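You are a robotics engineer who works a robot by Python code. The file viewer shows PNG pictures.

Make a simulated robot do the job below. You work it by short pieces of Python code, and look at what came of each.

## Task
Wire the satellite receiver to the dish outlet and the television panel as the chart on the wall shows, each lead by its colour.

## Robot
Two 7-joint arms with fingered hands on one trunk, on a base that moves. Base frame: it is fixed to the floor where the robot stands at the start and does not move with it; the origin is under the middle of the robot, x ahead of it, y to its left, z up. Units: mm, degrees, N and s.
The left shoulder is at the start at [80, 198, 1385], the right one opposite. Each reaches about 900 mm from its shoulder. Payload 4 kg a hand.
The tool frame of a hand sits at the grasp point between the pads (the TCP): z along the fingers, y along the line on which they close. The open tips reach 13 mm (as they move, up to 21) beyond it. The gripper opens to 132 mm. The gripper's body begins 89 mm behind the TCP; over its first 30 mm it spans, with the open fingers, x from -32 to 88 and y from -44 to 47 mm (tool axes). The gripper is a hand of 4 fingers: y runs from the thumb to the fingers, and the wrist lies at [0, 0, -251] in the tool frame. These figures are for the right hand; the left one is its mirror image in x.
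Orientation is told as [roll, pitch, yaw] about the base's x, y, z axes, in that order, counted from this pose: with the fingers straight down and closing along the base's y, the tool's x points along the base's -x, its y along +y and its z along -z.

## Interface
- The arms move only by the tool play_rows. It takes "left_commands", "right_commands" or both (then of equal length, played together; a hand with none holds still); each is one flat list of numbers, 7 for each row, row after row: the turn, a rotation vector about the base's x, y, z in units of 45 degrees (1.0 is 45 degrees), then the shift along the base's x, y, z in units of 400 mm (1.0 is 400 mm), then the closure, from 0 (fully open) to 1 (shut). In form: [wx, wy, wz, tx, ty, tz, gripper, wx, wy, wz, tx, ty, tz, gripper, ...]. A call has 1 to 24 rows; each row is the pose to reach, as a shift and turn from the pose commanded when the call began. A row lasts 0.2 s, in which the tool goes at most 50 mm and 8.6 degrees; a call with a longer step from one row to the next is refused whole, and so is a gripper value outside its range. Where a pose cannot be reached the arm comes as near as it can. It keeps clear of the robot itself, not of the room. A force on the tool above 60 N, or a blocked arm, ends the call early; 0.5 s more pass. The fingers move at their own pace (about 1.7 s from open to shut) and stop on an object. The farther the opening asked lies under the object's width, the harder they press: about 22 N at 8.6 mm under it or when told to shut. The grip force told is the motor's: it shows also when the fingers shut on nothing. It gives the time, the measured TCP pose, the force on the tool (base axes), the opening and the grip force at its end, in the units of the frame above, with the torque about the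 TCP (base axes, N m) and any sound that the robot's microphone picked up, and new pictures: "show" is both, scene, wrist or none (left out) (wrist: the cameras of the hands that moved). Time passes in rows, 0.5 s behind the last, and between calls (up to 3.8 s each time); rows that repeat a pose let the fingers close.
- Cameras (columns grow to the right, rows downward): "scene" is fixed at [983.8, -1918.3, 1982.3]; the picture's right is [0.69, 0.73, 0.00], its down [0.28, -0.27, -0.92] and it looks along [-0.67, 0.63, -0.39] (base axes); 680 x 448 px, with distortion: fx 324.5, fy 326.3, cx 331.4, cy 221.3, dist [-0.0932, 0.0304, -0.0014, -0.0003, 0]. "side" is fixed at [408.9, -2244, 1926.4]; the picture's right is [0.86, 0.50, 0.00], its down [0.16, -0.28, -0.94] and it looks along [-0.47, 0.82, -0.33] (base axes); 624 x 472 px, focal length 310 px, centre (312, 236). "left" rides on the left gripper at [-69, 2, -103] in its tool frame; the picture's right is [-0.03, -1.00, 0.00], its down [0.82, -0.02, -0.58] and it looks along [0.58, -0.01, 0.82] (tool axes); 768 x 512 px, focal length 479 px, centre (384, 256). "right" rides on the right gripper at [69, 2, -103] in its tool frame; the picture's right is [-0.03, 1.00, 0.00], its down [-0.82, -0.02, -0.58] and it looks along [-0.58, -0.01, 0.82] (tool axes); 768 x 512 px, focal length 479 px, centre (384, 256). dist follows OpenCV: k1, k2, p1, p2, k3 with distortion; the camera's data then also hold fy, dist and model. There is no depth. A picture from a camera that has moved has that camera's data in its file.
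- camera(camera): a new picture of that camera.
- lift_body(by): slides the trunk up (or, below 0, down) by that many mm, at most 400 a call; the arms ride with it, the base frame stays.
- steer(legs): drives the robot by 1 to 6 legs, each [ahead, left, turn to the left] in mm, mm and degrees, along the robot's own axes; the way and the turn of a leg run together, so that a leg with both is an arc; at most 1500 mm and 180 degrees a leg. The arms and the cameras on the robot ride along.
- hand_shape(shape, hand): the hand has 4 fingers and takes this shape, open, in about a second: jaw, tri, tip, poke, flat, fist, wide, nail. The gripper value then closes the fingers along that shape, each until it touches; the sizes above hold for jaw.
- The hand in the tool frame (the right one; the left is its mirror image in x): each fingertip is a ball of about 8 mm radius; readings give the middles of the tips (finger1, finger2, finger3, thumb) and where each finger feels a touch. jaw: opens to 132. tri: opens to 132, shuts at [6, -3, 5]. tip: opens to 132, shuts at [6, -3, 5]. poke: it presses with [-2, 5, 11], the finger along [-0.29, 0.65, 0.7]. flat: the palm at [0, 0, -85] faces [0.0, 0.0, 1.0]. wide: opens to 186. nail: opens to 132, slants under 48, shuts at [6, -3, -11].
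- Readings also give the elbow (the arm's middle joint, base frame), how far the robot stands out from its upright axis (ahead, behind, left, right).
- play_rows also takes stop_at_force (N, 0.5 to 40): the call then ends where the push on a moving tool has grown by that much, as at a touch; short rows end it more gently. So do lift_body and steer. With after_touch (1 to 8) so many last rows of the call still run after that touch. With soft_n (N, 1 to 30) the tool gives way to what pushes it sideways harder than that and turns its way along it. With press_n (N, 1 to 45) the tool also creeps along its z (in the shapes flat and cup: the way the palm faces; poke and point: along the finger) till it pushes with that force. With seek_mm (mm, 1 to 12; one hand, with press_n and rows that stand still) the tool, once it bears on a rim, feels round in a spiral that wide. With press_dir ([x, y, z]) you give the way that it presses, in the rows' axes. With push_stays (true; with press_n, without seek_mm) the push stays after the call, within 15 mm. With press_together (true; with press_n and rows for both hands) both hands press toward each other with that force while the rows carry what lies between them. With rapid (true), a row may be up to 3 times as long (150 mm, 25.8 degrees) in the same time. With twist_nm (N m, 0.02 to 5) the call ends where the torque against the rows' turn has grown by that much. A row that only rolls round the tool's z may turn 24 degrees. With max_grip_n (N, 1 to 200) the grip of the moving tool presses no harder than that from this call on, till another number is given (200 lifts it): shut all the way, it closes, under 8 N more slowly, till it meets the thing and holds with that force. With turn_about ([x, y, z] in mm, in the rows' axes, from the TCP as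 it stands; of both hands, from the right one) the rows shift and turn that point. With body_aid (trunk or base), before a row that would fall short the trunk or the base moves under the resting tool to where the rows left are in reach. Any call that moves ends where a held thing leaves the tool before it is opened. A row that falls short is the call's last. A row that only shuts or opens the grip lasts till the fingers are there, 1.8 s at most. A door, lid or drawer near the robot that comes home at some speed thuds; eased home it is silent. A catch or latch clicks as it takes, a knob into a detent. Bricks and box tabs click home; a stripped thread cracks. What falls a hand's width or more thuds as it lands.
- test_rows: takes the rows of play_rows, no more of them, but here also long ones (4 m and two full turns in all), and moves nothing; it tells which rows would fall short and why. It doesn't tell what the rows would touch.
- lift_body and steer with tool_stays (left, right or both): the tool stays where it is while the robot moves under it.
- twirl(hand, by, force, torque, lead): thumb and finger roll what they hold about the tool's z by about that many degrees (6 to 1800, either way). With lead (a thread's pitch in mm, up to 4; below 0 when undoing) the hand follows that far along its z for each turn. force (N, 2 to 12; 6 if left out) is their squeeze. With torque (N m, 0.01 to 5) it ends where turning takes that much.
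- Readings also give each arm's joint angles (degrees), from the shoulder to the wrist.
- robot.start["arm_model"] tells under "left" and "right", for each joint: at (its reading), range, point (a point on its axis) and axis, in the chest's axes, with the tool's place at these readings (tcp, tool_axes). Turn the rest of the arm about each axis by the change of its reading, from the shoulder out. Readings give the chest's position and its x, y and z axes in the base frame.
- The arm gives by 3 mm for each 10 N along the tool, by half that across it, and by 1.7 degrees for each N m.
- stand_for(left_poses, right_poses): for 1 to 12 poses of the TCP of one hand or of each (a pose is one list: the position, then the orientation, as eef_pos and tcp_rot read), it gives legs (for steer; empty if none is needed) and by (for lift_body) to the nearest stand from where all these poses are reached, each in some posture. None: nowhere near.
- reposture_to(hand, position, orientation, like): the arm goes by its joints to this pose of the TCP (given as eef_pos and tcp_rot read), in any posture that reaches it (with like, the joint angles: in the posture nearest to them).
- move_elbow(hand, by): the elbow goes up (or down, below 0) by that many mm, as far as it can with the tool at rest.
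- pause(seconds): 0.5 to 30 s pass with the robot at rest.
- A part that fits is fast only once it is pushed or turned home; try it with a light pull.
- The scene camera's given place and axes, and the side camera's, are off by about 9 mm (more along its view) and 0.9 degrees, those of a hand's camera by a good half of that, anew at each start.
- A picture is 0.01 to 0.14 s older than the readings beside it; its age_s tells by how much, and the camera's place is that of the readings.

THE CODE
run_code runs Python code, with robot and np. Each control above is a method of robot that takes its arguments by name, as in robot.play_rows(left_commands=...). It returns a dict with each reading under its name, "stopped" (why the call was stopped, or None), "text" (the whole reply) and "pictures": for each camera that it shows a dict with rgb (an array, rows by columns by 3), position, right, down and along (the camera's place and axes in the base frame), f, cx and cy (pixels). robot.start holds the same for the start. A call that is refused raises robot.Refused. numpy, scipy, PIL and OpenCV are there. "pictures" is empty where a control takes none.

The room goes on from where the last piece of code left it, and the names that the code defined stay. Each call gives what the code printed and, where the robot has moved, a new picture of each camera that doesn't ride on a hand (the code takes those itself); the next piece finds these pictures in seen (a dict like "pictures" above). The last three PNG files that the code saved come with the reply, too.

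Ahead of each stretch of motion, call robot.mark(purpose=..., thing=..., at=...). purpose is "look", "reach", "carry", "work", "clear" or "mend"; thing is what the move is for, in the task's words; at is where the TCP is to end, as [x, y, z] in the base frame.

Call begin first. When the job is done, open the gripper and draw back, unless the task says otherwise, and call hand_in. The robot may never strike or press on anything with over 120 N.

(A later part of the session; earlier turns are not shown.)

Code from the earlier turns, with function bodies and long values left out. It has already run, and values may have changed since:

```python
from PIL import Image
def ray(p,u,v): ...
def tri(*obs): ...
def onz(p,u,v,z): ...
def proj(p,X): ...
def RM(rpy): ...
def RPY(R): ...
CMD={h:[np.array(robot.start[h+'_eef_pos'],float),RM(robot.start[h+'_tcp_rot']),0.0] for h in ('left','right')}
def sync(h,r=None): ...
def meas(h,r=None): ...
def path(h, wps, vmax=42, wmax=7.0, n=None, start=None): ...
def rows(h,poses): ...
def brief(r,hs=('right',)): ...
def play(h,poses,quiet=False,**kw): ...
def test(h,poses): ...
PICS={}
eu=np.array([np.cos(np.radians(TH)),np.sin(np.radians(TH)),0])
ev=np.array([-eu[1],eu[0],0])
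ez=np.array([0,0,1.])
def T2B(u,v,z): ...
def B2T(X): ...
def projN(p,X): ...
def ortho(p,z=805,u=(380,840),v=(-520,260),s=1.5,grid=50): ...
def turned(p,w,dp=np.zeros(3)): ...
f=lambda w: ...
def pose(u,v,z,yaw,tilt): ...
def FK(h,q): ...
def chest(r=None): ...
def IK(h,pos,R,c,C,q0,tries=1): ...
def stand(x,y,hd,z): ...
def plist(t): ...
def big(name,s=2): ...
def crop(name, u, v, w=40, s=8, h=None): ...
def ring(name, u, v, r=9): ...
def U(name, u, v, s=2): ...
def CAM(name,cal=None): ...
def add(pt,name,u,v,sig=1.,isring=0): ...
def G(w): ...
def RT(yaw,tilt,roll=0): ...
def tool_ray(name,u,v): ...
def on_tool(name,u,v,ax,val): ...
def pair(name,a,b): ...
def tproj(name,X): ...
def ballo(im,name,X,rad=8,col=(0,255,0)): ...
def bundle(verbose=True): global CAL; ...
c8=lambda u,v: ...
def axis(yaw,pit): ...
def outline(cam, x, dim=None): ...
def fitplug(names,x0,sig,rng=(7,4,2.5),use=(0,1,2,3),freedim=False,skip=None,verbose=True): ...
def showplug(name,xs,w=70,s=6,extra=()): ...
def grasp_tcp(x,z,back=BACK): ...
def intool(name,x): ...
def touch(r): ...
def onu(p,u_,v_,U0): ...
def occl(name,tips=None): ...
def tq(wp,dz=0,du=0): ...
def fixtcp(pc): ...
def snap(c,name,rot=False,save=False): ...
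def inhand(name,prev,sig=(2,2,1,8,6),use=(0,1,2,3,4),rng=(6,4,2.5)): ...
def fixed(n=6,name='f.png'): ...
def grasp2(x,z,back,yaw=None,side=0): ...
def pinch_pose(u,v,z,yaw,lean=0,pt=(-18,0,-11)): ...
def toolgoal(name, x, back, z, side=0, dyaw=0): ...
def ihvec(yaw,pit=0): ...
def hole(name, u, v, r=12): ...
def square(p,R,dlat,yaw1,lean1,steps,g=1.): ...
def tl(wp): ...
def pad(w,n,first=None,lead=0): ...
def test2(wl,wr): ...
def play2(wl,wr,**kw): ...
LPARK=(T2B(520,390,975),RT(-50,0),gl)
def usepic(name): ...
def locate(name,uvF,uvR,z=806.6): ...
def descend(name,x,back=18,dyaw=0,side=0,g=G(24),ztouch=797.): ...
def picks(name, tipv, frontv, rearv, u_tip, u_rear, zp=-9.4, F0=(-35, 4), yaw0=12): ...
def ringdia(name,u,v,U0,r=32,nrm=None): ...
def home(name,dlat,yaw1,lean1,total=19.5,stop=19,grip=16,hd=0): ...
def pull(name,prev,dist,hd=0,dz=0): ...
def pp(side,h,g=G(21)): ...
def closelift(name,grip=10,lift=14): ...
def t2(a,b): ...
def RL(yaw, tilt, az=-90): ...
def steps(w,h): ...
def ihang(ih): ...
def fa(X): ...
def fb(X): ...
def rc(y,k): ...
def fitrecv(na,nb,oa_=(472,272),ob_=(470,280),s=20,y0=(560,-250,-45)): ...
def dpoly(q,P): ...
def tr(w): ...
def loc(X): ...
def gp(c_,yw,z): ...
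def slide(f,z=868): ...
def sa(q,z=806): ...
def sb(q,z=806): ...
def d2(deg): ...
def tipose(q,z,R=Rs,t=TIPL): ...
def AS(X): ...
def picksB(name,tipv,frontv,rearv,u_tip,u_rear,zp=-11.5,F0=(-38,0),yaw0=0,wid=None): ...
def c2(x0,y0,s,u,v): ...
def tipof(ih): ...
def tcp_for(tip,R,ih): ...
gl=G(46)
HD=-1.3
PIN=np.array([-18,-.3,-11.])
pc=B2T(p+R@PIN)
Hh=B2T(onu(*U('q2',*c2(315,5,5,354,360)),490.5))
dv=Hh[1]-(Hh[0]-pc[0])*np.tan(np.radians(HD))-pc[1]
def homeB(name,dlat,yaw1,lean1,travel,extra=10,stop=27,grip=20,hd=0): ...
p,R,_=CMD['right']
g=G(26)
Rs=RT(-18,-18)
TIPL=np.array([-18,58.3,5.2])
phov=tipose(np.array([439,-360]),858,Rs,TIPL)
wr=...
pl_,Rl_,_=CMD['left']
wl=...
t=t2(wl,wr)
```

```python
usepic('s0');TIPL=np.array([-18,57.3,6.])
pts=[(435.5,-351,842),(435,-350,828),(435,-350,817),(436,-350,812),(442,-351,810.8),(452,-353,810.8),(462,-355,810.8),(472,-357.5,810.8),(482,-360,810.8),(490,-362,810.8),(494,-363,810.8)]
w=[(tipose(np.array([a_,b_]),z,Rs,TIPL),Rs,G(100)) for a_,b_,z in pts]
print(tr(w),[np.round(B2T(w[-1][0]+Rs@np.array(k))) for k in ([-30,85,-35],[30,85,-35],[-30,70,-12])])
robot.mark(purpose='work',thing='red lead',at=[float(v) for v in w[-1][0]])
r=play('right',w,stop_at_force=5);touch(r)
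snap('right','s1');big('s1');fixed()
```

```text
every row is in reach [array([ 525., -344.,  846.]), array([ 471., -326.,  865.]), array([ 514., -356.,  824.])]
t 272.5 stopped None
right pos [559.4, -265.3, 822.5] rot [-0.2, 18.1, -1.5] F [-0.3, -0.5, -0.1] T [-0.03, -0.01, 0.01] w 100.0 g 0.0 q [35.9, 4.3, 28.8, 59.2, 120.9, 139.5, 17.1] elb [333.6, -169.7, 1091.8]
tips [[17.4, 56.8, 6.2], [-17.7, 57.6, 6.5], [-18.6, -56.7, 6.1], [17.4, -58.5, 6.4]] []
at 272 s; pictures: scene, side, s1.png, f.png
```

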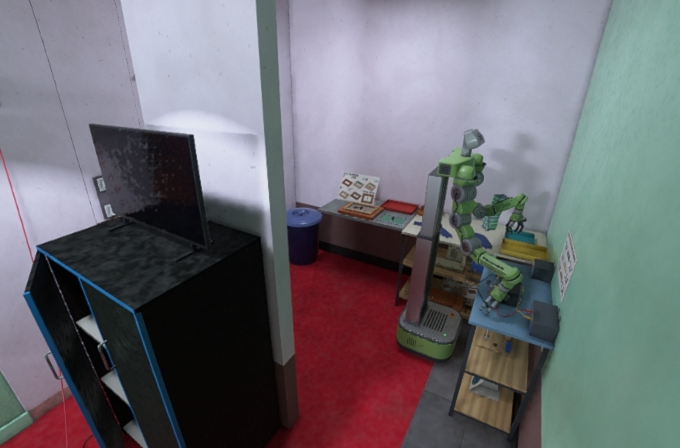

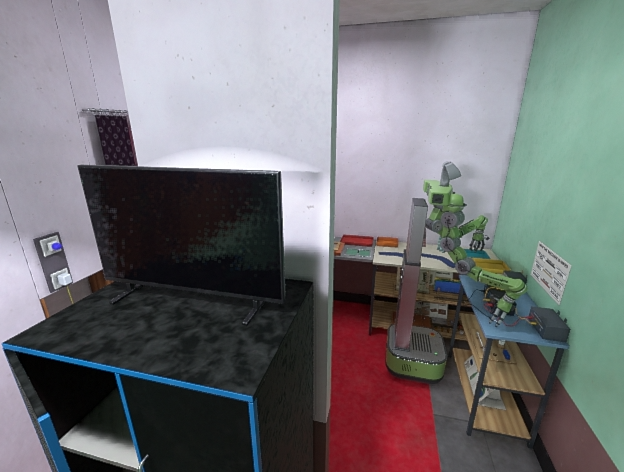

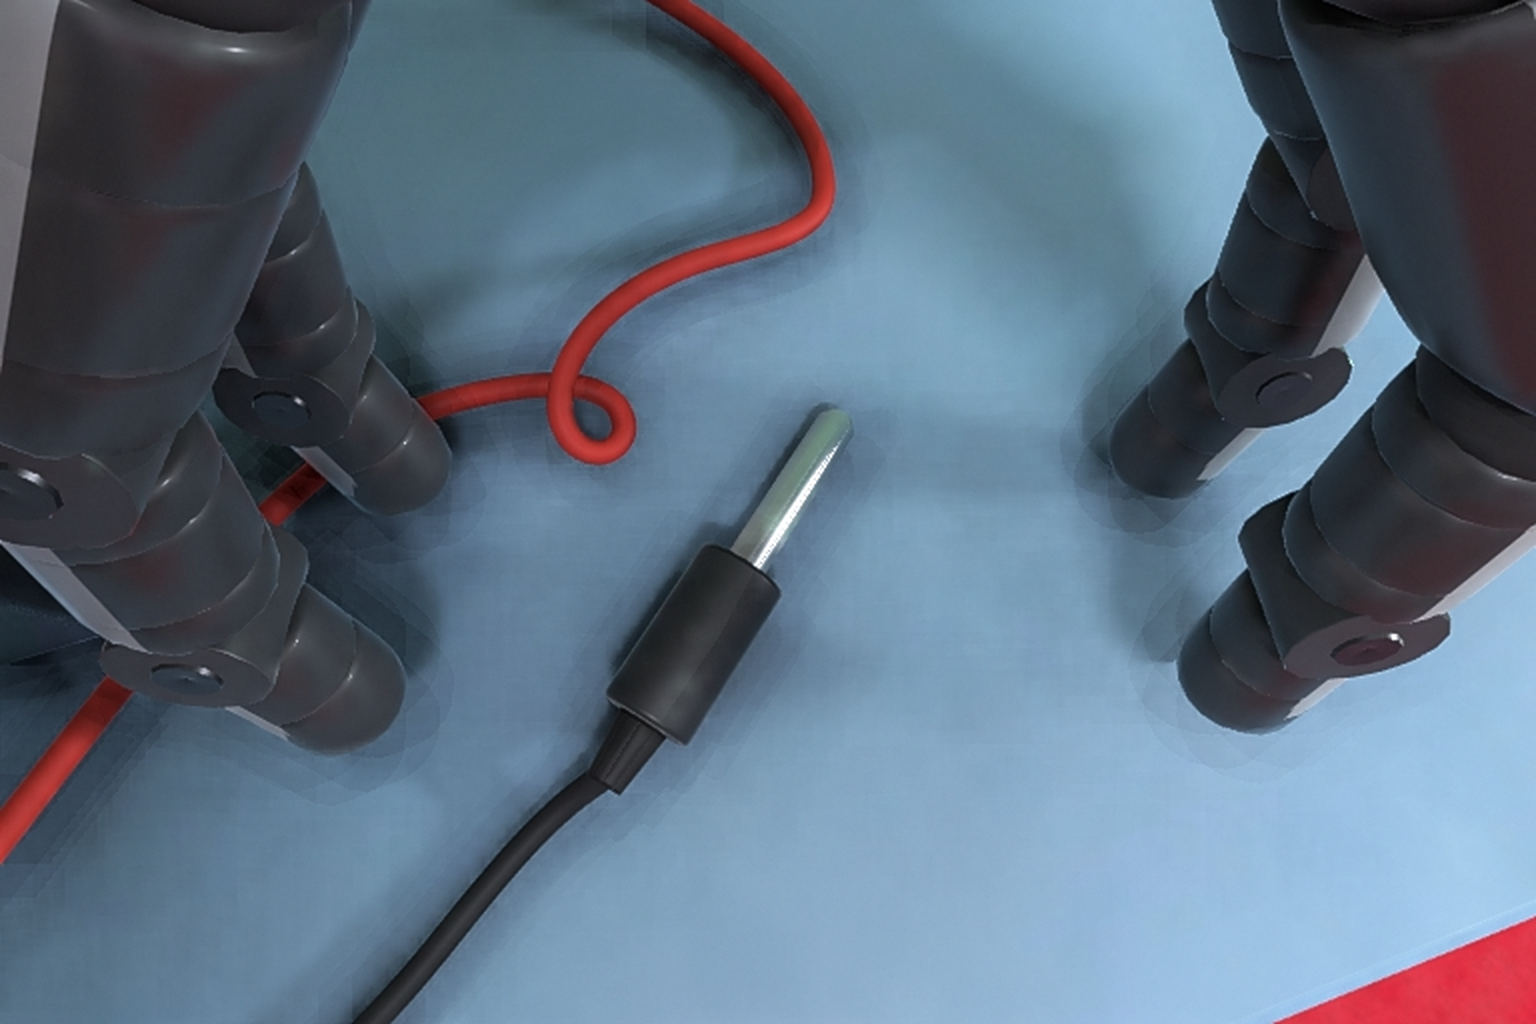

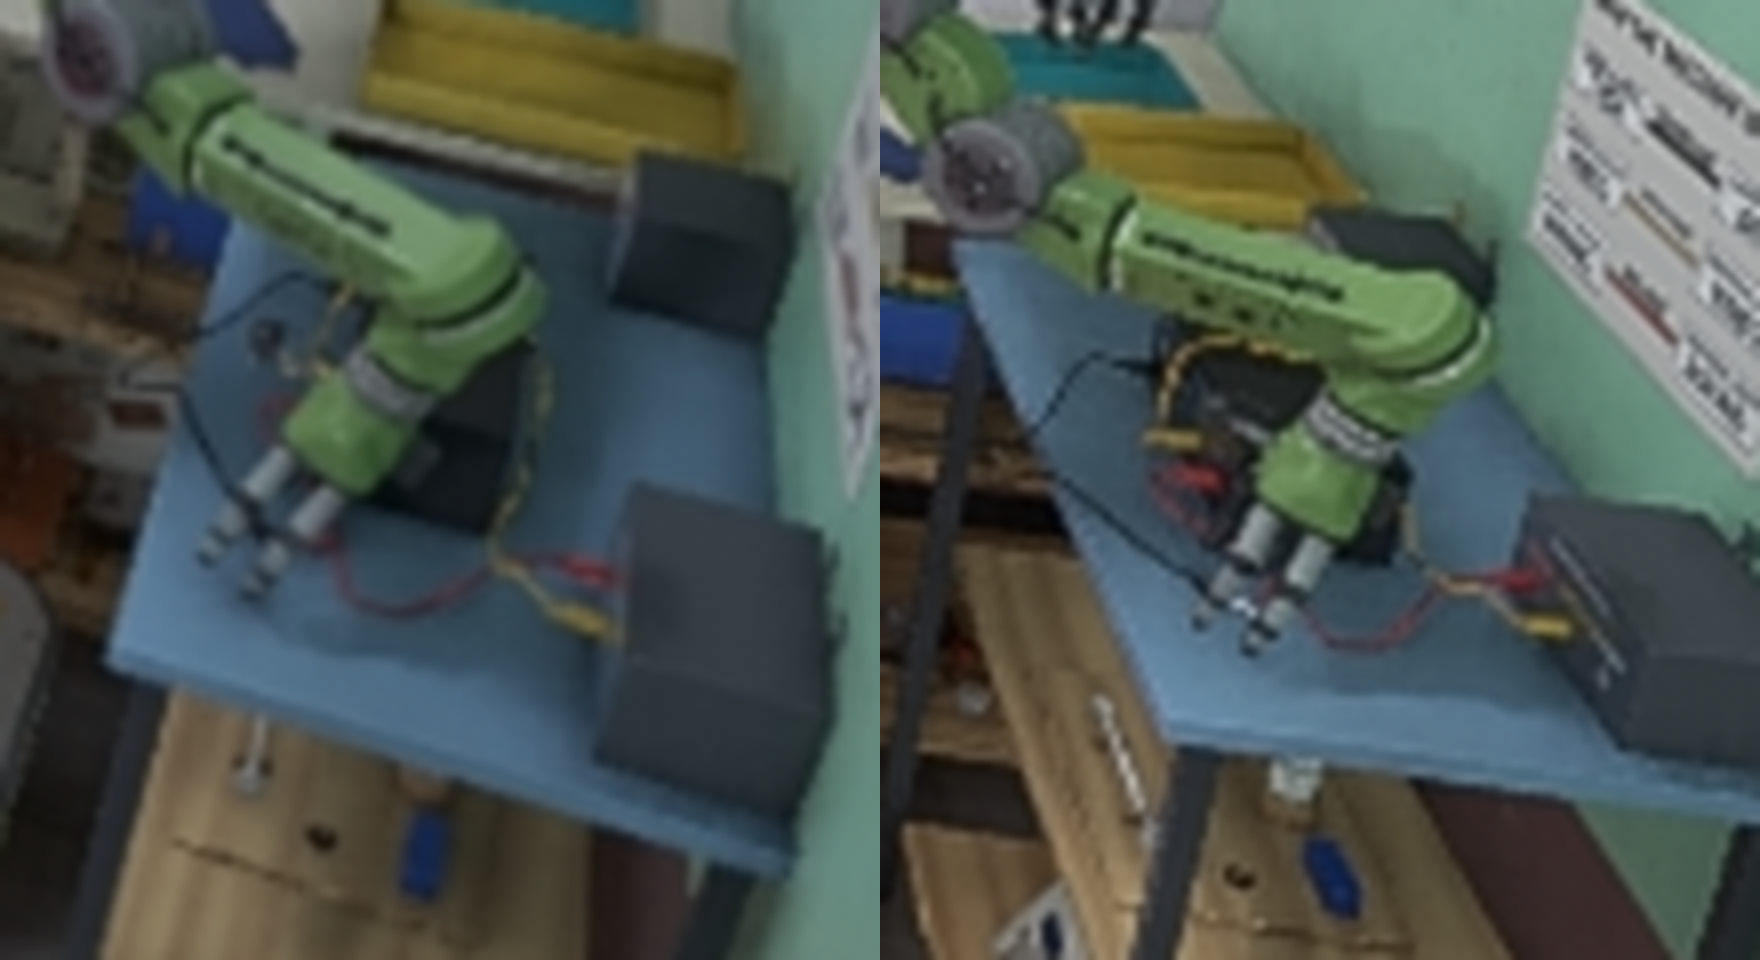

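```python
x=locate('s1',(744,574),(650,712),z=807.7)
for q in [(300,490),(100,710),(0,850),(450,402),(595,450)]: print(np.round(B2T(onz(*U('s1',*q),806))),end=' ')
print('FR bottom',B2T(onz(*U('s1',100,640),801)))
pc=x[:2]-17.5*d2(x[3]);usepic('s1');p,R,_=CMD['right'];g=G(22)
pgr,Rgr=pinch_pose(pc[0],pc[1],808.3,x[3]+5,9);print(B2T(pgr))
for k in ([-18,19,-11],[-18,48,-18],[30,67,-35],[-30,67,-35],[18,48,-18]): print(np.round(B2T(pgr+Rgr@np.array(k))),end=' ')
bk=-T2B(*d2(-18),0)
w=[(p+ez*5+bk*5,R,G(96))]+path('right',[(p+ez*20+bk*20,RT(-22,-15),G(60)),(pgr+ez*38-eu*6-ev*8,RT(x[3]+12,-10),g),(pgr+ez*30,Rgr,g)],n=9,start=(p+ez*5+bk*5,R,G(96)))
w=[(a_,b_,g if i>=1 else c_) for i,(a_,b_,c_) in enumerate(w)]
print();print(steps(w,'right'),tr(w+[(pgr,Rgr,g)]))
for i,(a_,b_,c_) in enumerate(w):
    yk=np.interp(i,[1,7],[85,67]);print(i,np.round(B2T(a_+b_@np.array([30,yk,-35]))),np.round(B2T(a_+b_@np.array([-30,yk,-35]))))
```

```text
plug [ 462.8 -405.9  807.6  -50.    -2.5] tip [ 482.3 -429.2  806.3] rms 2.04 
[ 497. -347.  806.] [ 473. -314.  806.] [ 459. -298.  806.] [ 504. -372.  806.] [ 489. -391.  806.] FR bottom [ 485.4 -312.1  801. ]
[ 437.7 -378.7  800.3]
[ 465. -379.  808.] [ 486. -359.  815.] [ 468. -314.  840.] [ 510. -356.  830.] [ 461. -334.  821.] 
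(np.float64(12.957469174999888), np.float64(3.9183536649554003)) every row is in reach
0 [ 467. -325.  869.] [ 521. -342.  851.]
1 [ 464. -323.  874.] [ 518. -342.  856.]
2 [ 456. -323.  882.] [ 510. -345.  866.]
3 [ 456. -322.  882.] [ 509. -347.  868.]
4 [ 456. -321.  881.] [ 507. -349.  868.]
5 [ 456. -320.  880.] [ 506. -351.  867.]
6 [ 456. -318.  878.] [ 503. -354.  867.]
7 [ 459. -318.  875.] [ 504. -356.  865.]
8 [ 465. -315.  871.] [ 508. -356.  862.]
9 [ 468. -314.  870.] [ 510. -356.  860.]
at 272 s; pictures: scene, side
```

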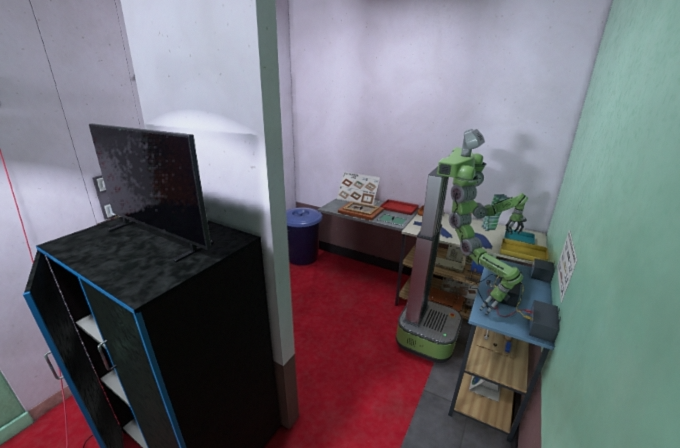

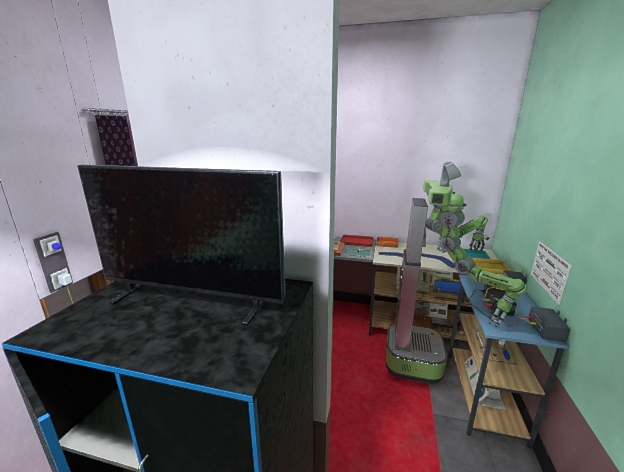

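```python
robot.mark(purpose='reach',thing='black lead',at=[float(v) for v in pgr])
r=play('right',w);touch(r)
snap('right','s2');big('s2')
```

```text
t 275.0 stopped None
right pos [526.5, -239.8, 830.1] rot [0.1, 8.8, -28.5] F [0.7, -0.7, 0.1] T [0.0, 0.0, 0.03] w 19.9 g 0.0 q [38.9, -9.7, 28.2, 81.6, 128.8, 138.6, 43.2] elb [259.1, -144.1, 1063.9]
tips [[18.6, 17.7, -10.8], [-18.0, 16.7, -10.6], [-18.1, -17.1, -10.9], [18.4, -18.3, -11.6]] []
at 275 s; pictures: scene, side, s2.png
```

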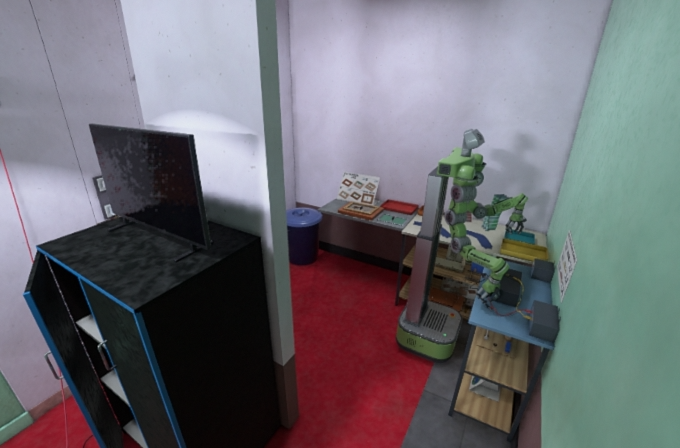

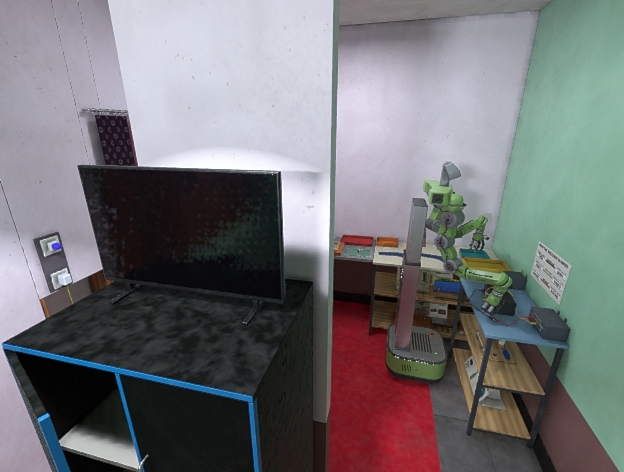

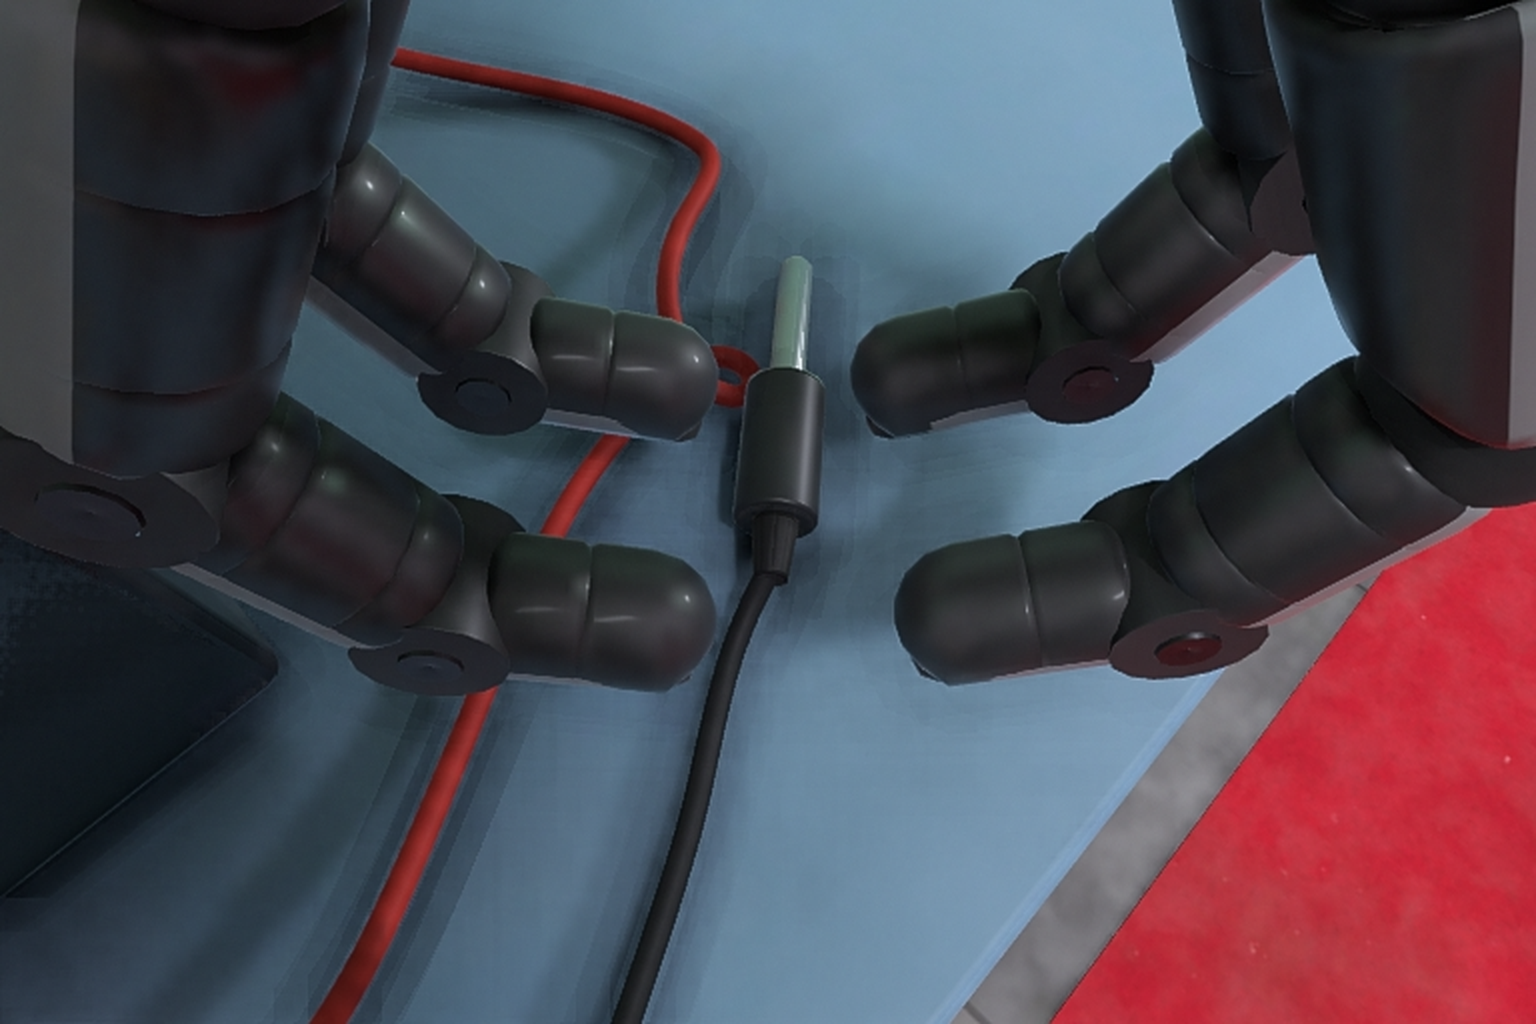

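```python
x=locate('s2',(786,384),(776,514),z=807.7)
def ASx(X): X=np.array(X)[:2];return np.round([(X-x[:2])@d2(x[3]),(X-x[:2])@d2(x[3]+90)],1)
for q in [(735,378),(712,392),(615,445),(580,485),(555,530),(485,700),(425,830)]: print(q,ASx(B2T(onz(*U('s2',*q),803.5))),ASx(B2T(onz(*U('s2',*q),809))))
p,R=PICS['s2']['tcp']
for q,xp in (((483,394),-8),((430,662),28),((420,378),-8),((545,405),-8)):
    o_,d_=ray(*U('s2',*q));o_=R.T@(o_-p);d_=R.T@d_;print('disc',o_+d_*(xp-o_[0])/d_[0])
print('FR',B2T(onz(*U('s2',277,668),801)))
Image.fromarray(ortho(CAM('s2'),z=805,u=(400,520),v=(-450,-300),s=7,grid=10)).save('o.png')
```

```text
plug [ 462.6 -407.   807.7  -50.6   -2. ] tip [ 481.9 -430.5  806.6] rms 2.26 
(735, 378) [4.8 9.2] [1.  8.7]
(712, 392) [ 1.5 13. ] [-2.1 12.4]
(615, 445) [-10.6  28.7] [-13.7  27.4]
(580, 485) [-18.8  33.4] [-21.6  32. ]
(555, 530) [-27.5  36.2] [-29.9  34.7]
(485, 700) [-56.5  41.9] [-57.9  40.1]
(425, 830) [-75.9  46.6] [-76.5  44.7]
disc [ -8.   37.1 -19.4]
disc [ 28.  37. -20.]
disc [ -8.   43.8 -22.4]
disc [ -8.   30.1 -17.3]
FR [ 487.7 -317.4  801. ]
at 275 s; pictures: o.png
```

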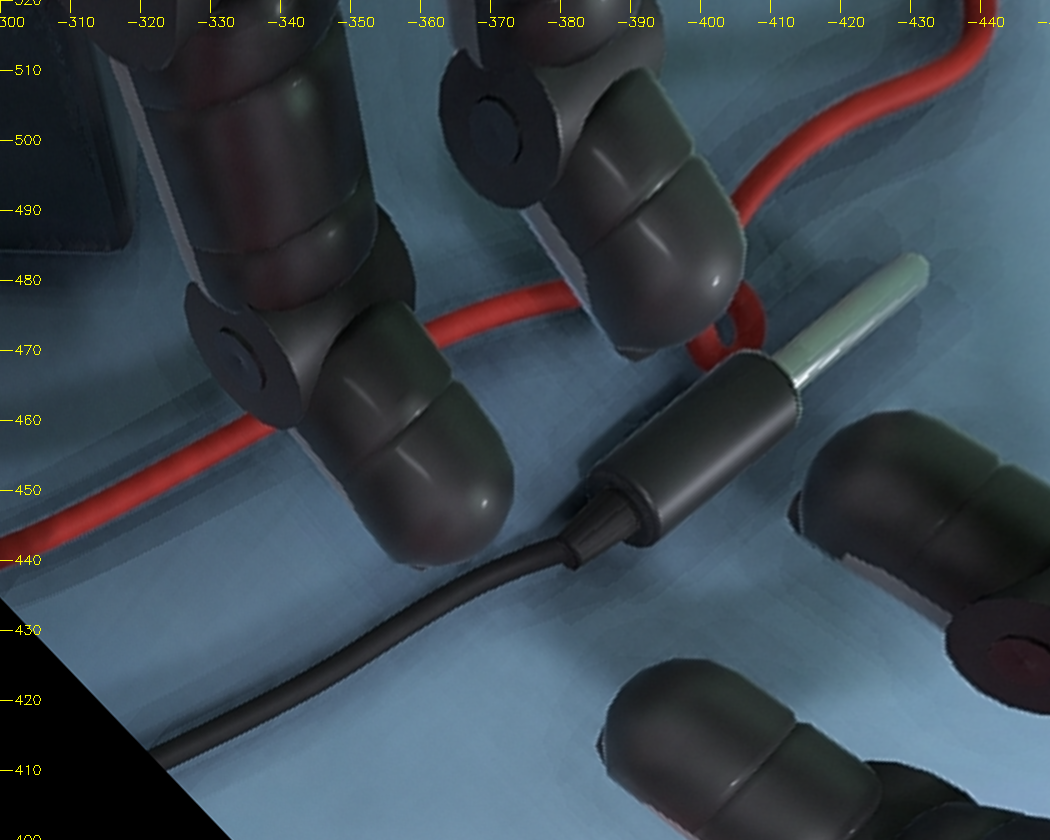

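```python
pc=x[:2]-17.3*d2(x[3]);usepic('s2')
pgr,Rgr=pinch_pose(pc[0],pc[1],808.3,x[3]+3,9)
w=[(pgr+ez*dz,Rgr,g) for dz in (23,15,9,5,2.5,1,0,-1,-2,-3,-4)]
r=play('right',w,stop_at_force=2.5);touch(r);print(B2T(pgr),B2T(np.array(r['right_eef_pos'])))
snap('right','s3');big('s3')
```

```text
t 277.6 stopped stopped in row 9 (right hand): the force on the tool changed by as much as was asked; the commanded pose now lies on the row's line, as far along as the tool got
right pos [527.9, -237.8, 800.4] rot [-0.1, 9.0, -31.1] F [0.3, -1.0, 0.4] T [-0.02, -0.02, -0.01] w 21.7 g 0.1 q [38.7, -6.7, 22.4, 79.9, 134.7, 130.5, 51.6] elb [262.2, -147.0, 1060.0]
tips [[18.9, 19.5, -10.8], [-17.3, 18.6, -10.6], [-17.9, -19.0, -10.9], [18.4, -18.3, -11.6]] []
[ 438.5 -379.3  800.3] [ 439.3 -377.2  800.4]
at 278 s; pictures: scene, side, s3.png
```

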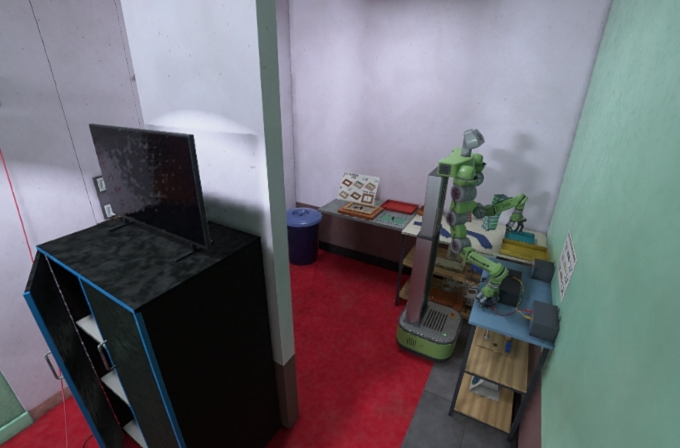

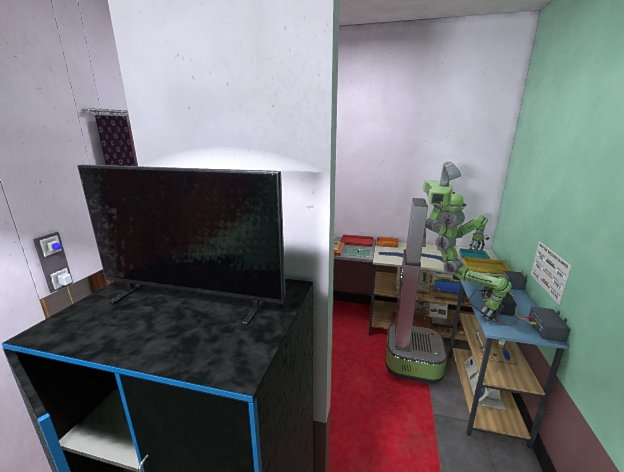

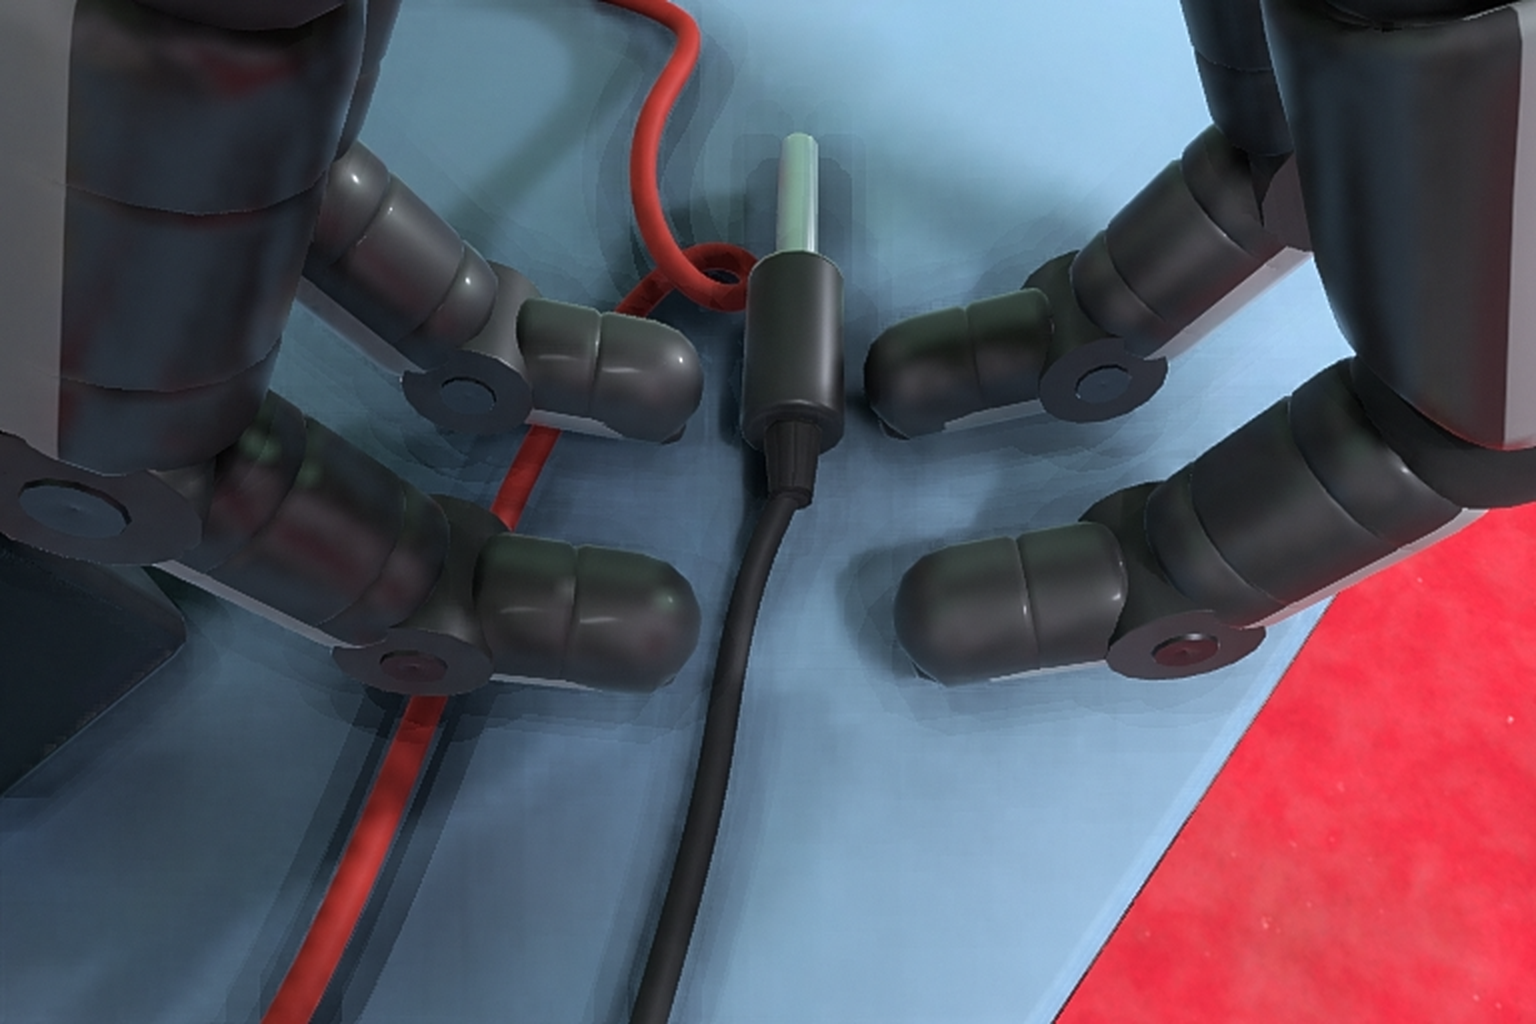

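```python
p,R,_=CMD['right'];p2=p+T2B(*(d2(x[3])*.7-d2(x[3]+90)*.8),0)
r=play('right',[(p2,R,g)]+[(p2,R,1.)]*6,press_n=2.5,press_dir=[0,0,-1],max_grip_n=12,quiet=True);touch(r);sync('right')
p,R,_=CMD['right']
r=play('right',[(p+ez*d_,R,1.) for d_ in (2,8,18,26)]);touch(r)
snap('right','s4');big('s4');crop('s4',390,150,70,5,h=110).point(lambda v:min(255,int(255*(v/255)**.7))).save('z.png');fixed()
```

```text
tips [[18.2, 5.5, -9.4], [-17.5, 11.5, -12.0], [-17.9, -12.0, -11.5], [18.6, -4.9, -9.7]] ['left_mean force: [-0.05, 0.04, -0.06]', 'right_mean force: [-0.07, 0.28, 1.39]', 'right_touch: [-, [-17.6, 6.5, -12.4], [-18.2, -6.0, -11.6], -]']
t 281.4 stopped None
right pos [526.7, -239.7, 824.5] rot [0.0, 8.9, -31.2] F [0.1, 1.2, -0.5] T [0.01, 0.02, -0.01] w 0.0 g 12.3 q [38.9, -8.7, 26.5, 81.5, 130.3, 136.9, 47.1] elb [259.8, -145.5, 1063.9]
tips [[18.2, 5.5, -9.4], [-17.5, 11.5, -12.0], [-17.9, -12.0, -11.5], [18.6, -4.9, -9.7]] ['right_touch: [-, [-18.3, 6.7, -12.2], [-19.5, -6.9, -12.0], -]']
at 281 s; pictures: scene, side, s4.png, z.png, f.png
```

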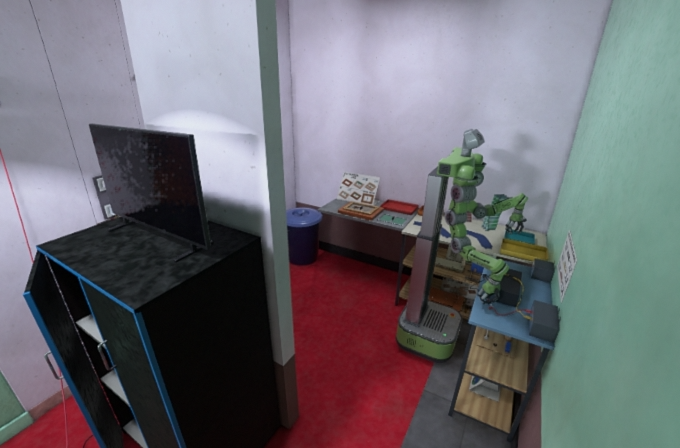

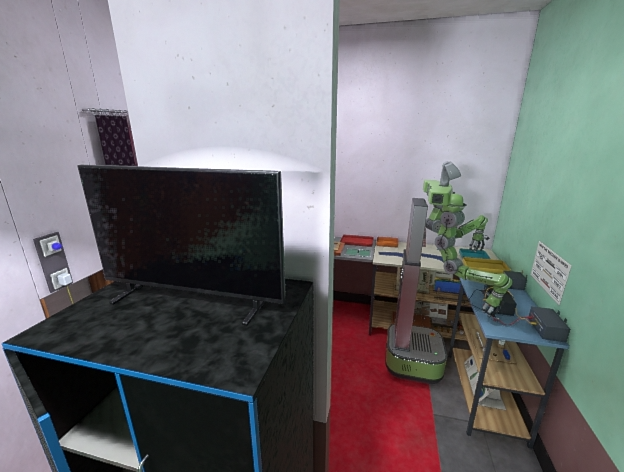

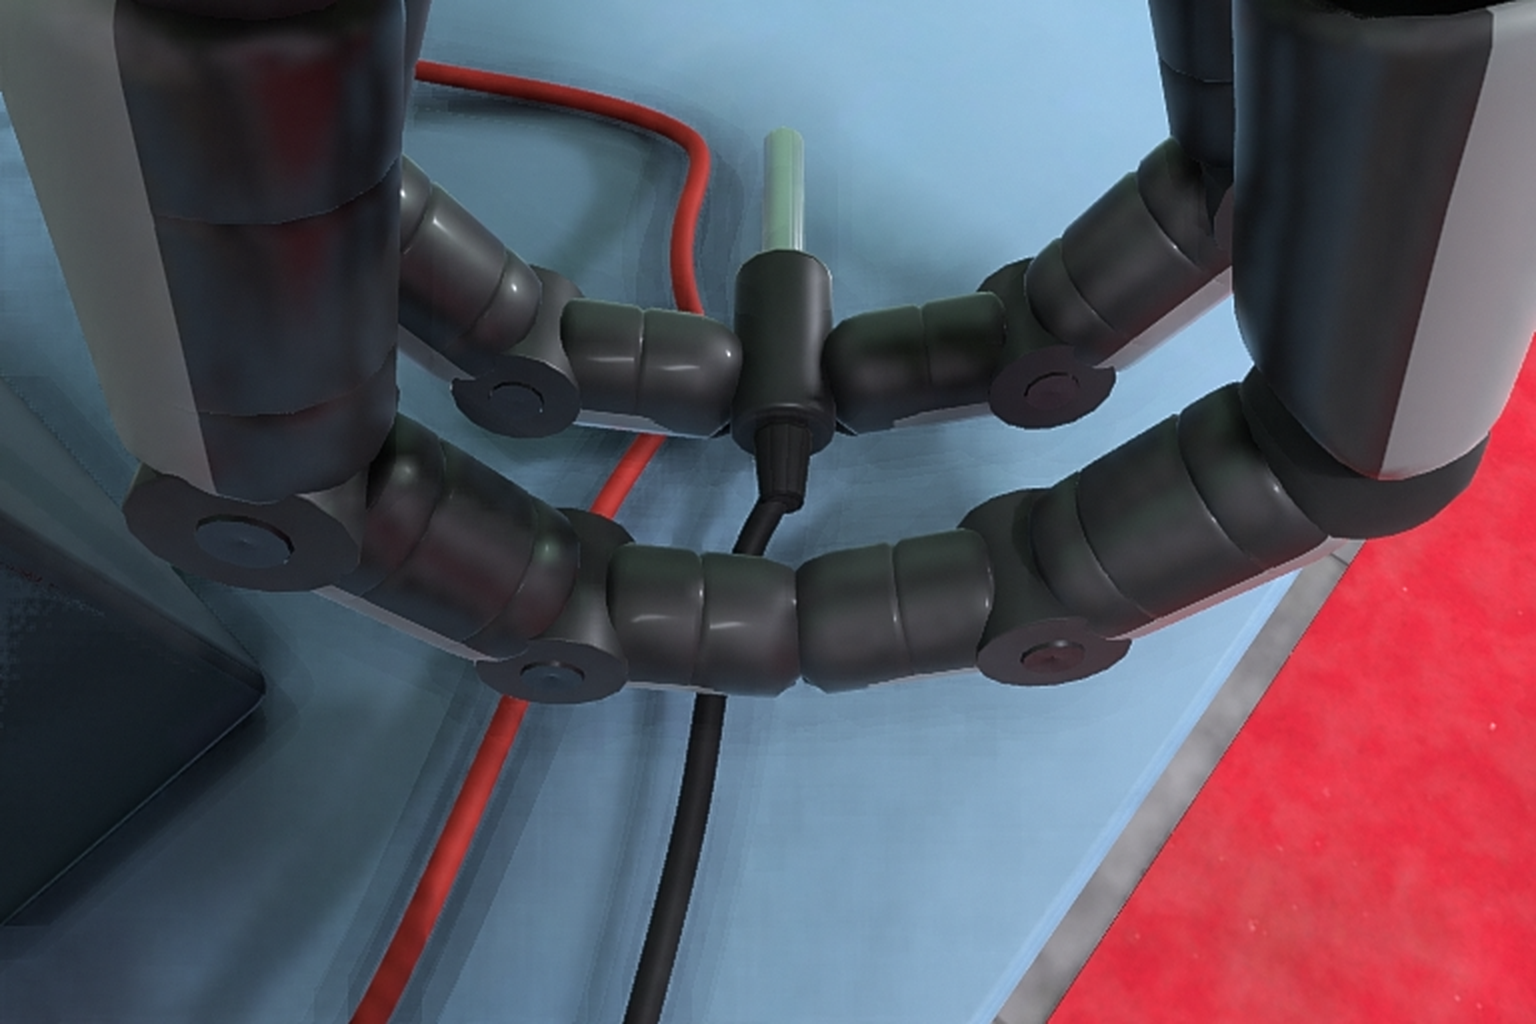

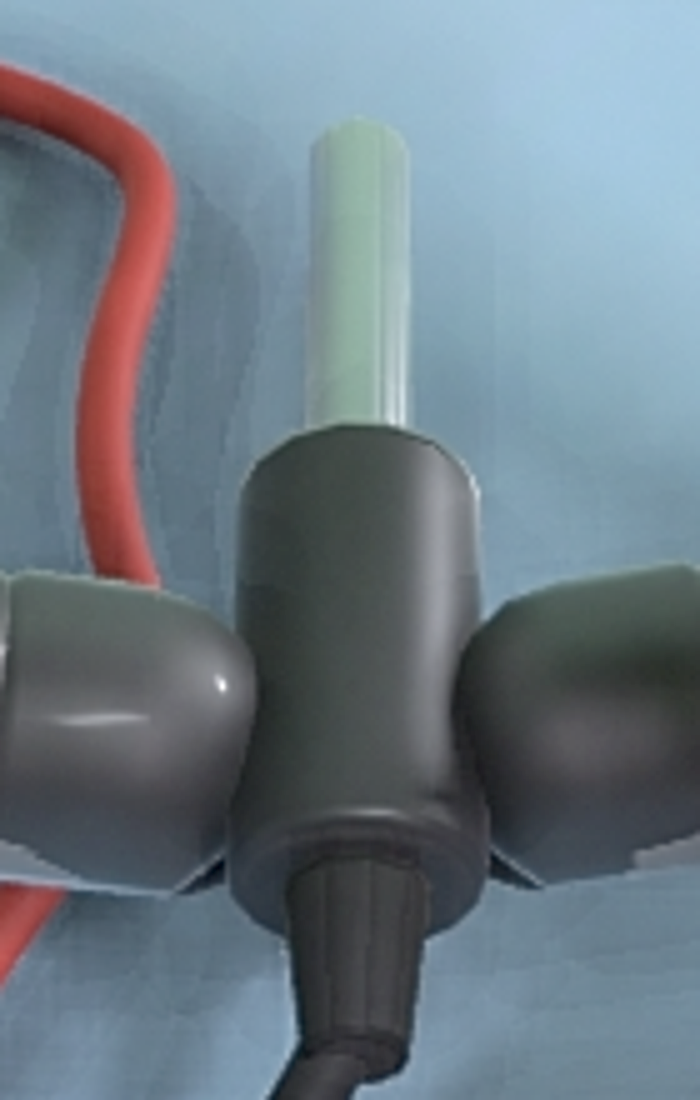

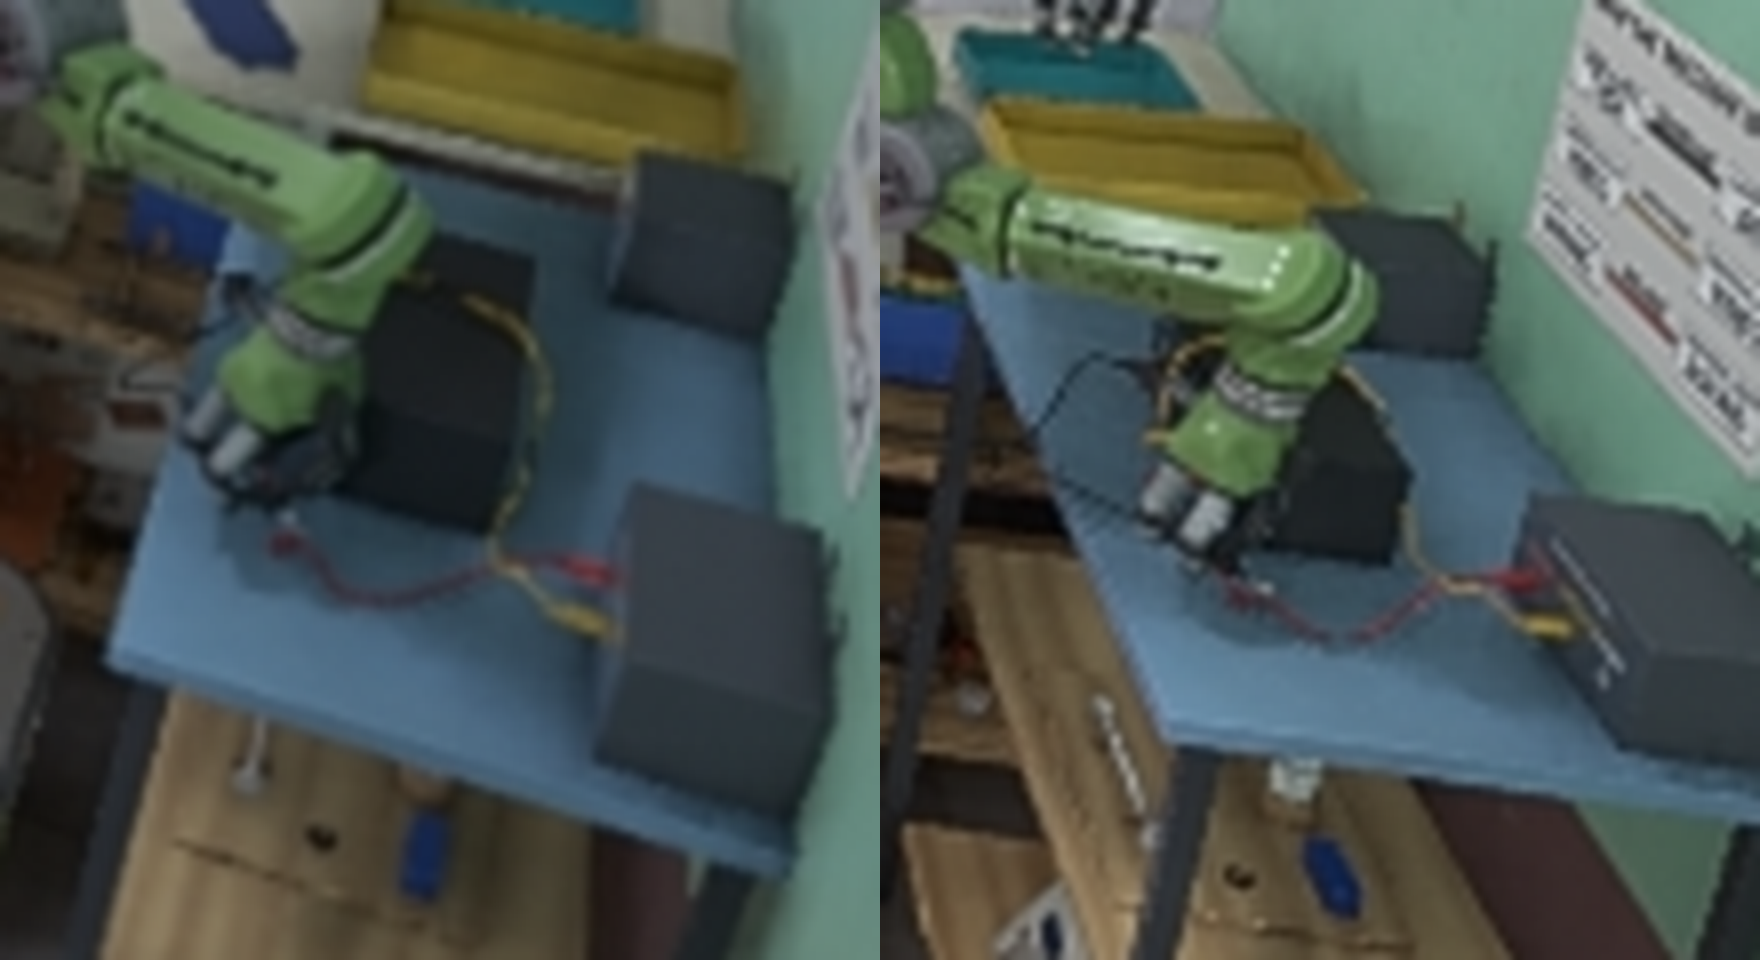

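```python
ih=picksB('s4',c2(320,40,5,0,117)[1],c2(320,40,5,0,424)[1],c2(320,40,5,0,808)[1],c2(320,40,5,359,0)[0],c2(320,40,5,360,0)[0],zp=-11)
yw,pt=ihang(ih);usepic('s4')
Rg=RT(-yw,-pt);pg=tcp_for(T2B(660,161,838),Rg,ih);print(B2T(pg))
wr=path('right',[(T2B(422,-360,885),RT(-47,-8),1.),(T2B(418,-200,903),RT(-38,-8),1.),(T2B(420,-50,900),RT(-20,-8),1.),(T2B(470,70,890),RT(-5,-8),1.)],n=18,vmax=35)
w2=[(T2B(550,145,865),Rg,1.),(pg,Rg,1.),(T2B(655,161,824),RT(0,-4),1.)]
print(steps(wr,'right'));t=tr(wr+w2);print(t)
if t.startswith('every'):
    robot.mark(purpose='carry',thing='black lead',at=[float(v) for v in pg])
    r=play('right',wr);touch(r)
    snap('right','s5');big('s5');fixed()
```

```text
F [-34.6  -0.3 -12.9] yaw,pitch [-1.8  6.6] res [ 0.8 -1.9  1.   0.   0. ] tip [-64.8  -1.3 -16.4] width px 96.3
[593.8 160.2 829.1]
(np.float64(30.940500063400318), np.float64(3.711787868177231))
right hand would fall short: row 21 (row 21: the arm is stretched; short by 55.0 mm and 3.0 degrees; the last pose is in reach with the trunk moved by -100.0 mm; with body_aid the robot looks for a place from which the rows are in
at 281 s; pictures: scene, side
```

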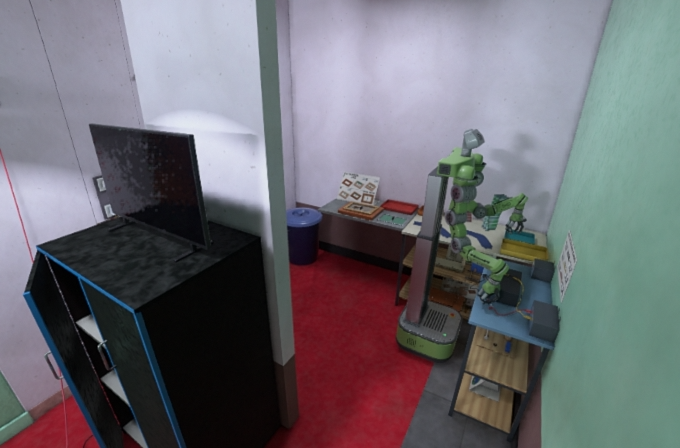

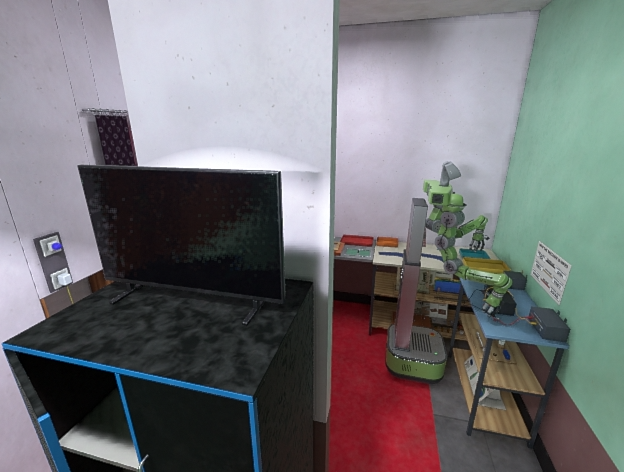

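```python
for dz in (0,30,60,90,120):
    for ln in (0,4,7):
        w2=[(T2B(550,145,865+dz),Rg,1.),(pg+ez*dz,Rg,1.)]+[(T2B(u_,161,824+dz),RT(1,-ln),1.) for u_ in (615,630,645,660)]
        print(dz,ln,tr(wr[1::2]+w2)[:130])
```

```text
0 0 right hand would fall short: row 13, 14, 15 (row 13: the arm is stretched; short by 5.0 mm and 0.0 degrees; the last pose is in re
0 4 right hand would fall short: row 12, 13, 14, 15 (row 12: the arm is stretched; short by 12.0 mm and 1.0 degrees; the last pose is 
0 7 right hand would fall short: row 12, 13, 14, 15 (row 12: the arm is stretched; short by 17.0 mm and 1.0 degrees; the last pose is 
30 0 right hand would fall short: row 15 (row 15: the arm is stretched; short by 16.0 mm and 0.0 degrees; the last pose is in reach wit
30 4 right hand would fall short: row 13, 14, 15 (row 13: the arm is stretched; short by 4.0 mm and 0.0 degrees; the last pose is in re
30 7 right hand would fall short: row 12, 13, 14, 15 (row 12: the arm is stretched; short by 3.0 mm and 0.0 degrees; the last pose is i
60 0 every row is in reach
60 4 right hand would fall short: row 14, 15 (row 14: the arm is stretched; short by 3.0 mm and 0.0 degrees; the last pose is in reach 
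60 7 right hand would fall short: row 14, 15 (row 14: the arm is stretched; short by 17.0 mm and 0.0 degrees; the last pose is in reach
90 0 every row is in reach
90 4 right hand would fall short: row 15 (row 15: the arm is stretched; short by 5.0 mm and 0.0 degrees; the last pose is in reach with
90 7 right hand would fall short: row 14, 15 (row 14: the arm is stretched; short by 3.0 mm and 0.0 degrees; the last pose is in reach 
120 0 every row is in reach
120 4 every row is in reach
120 7 right hand would fall short: row 15 (row 15: the arm is stretched; short by 7.0 mm and 0.0 degrees; the last pose is in reach with
at 281 s; pictures: scene, side
```

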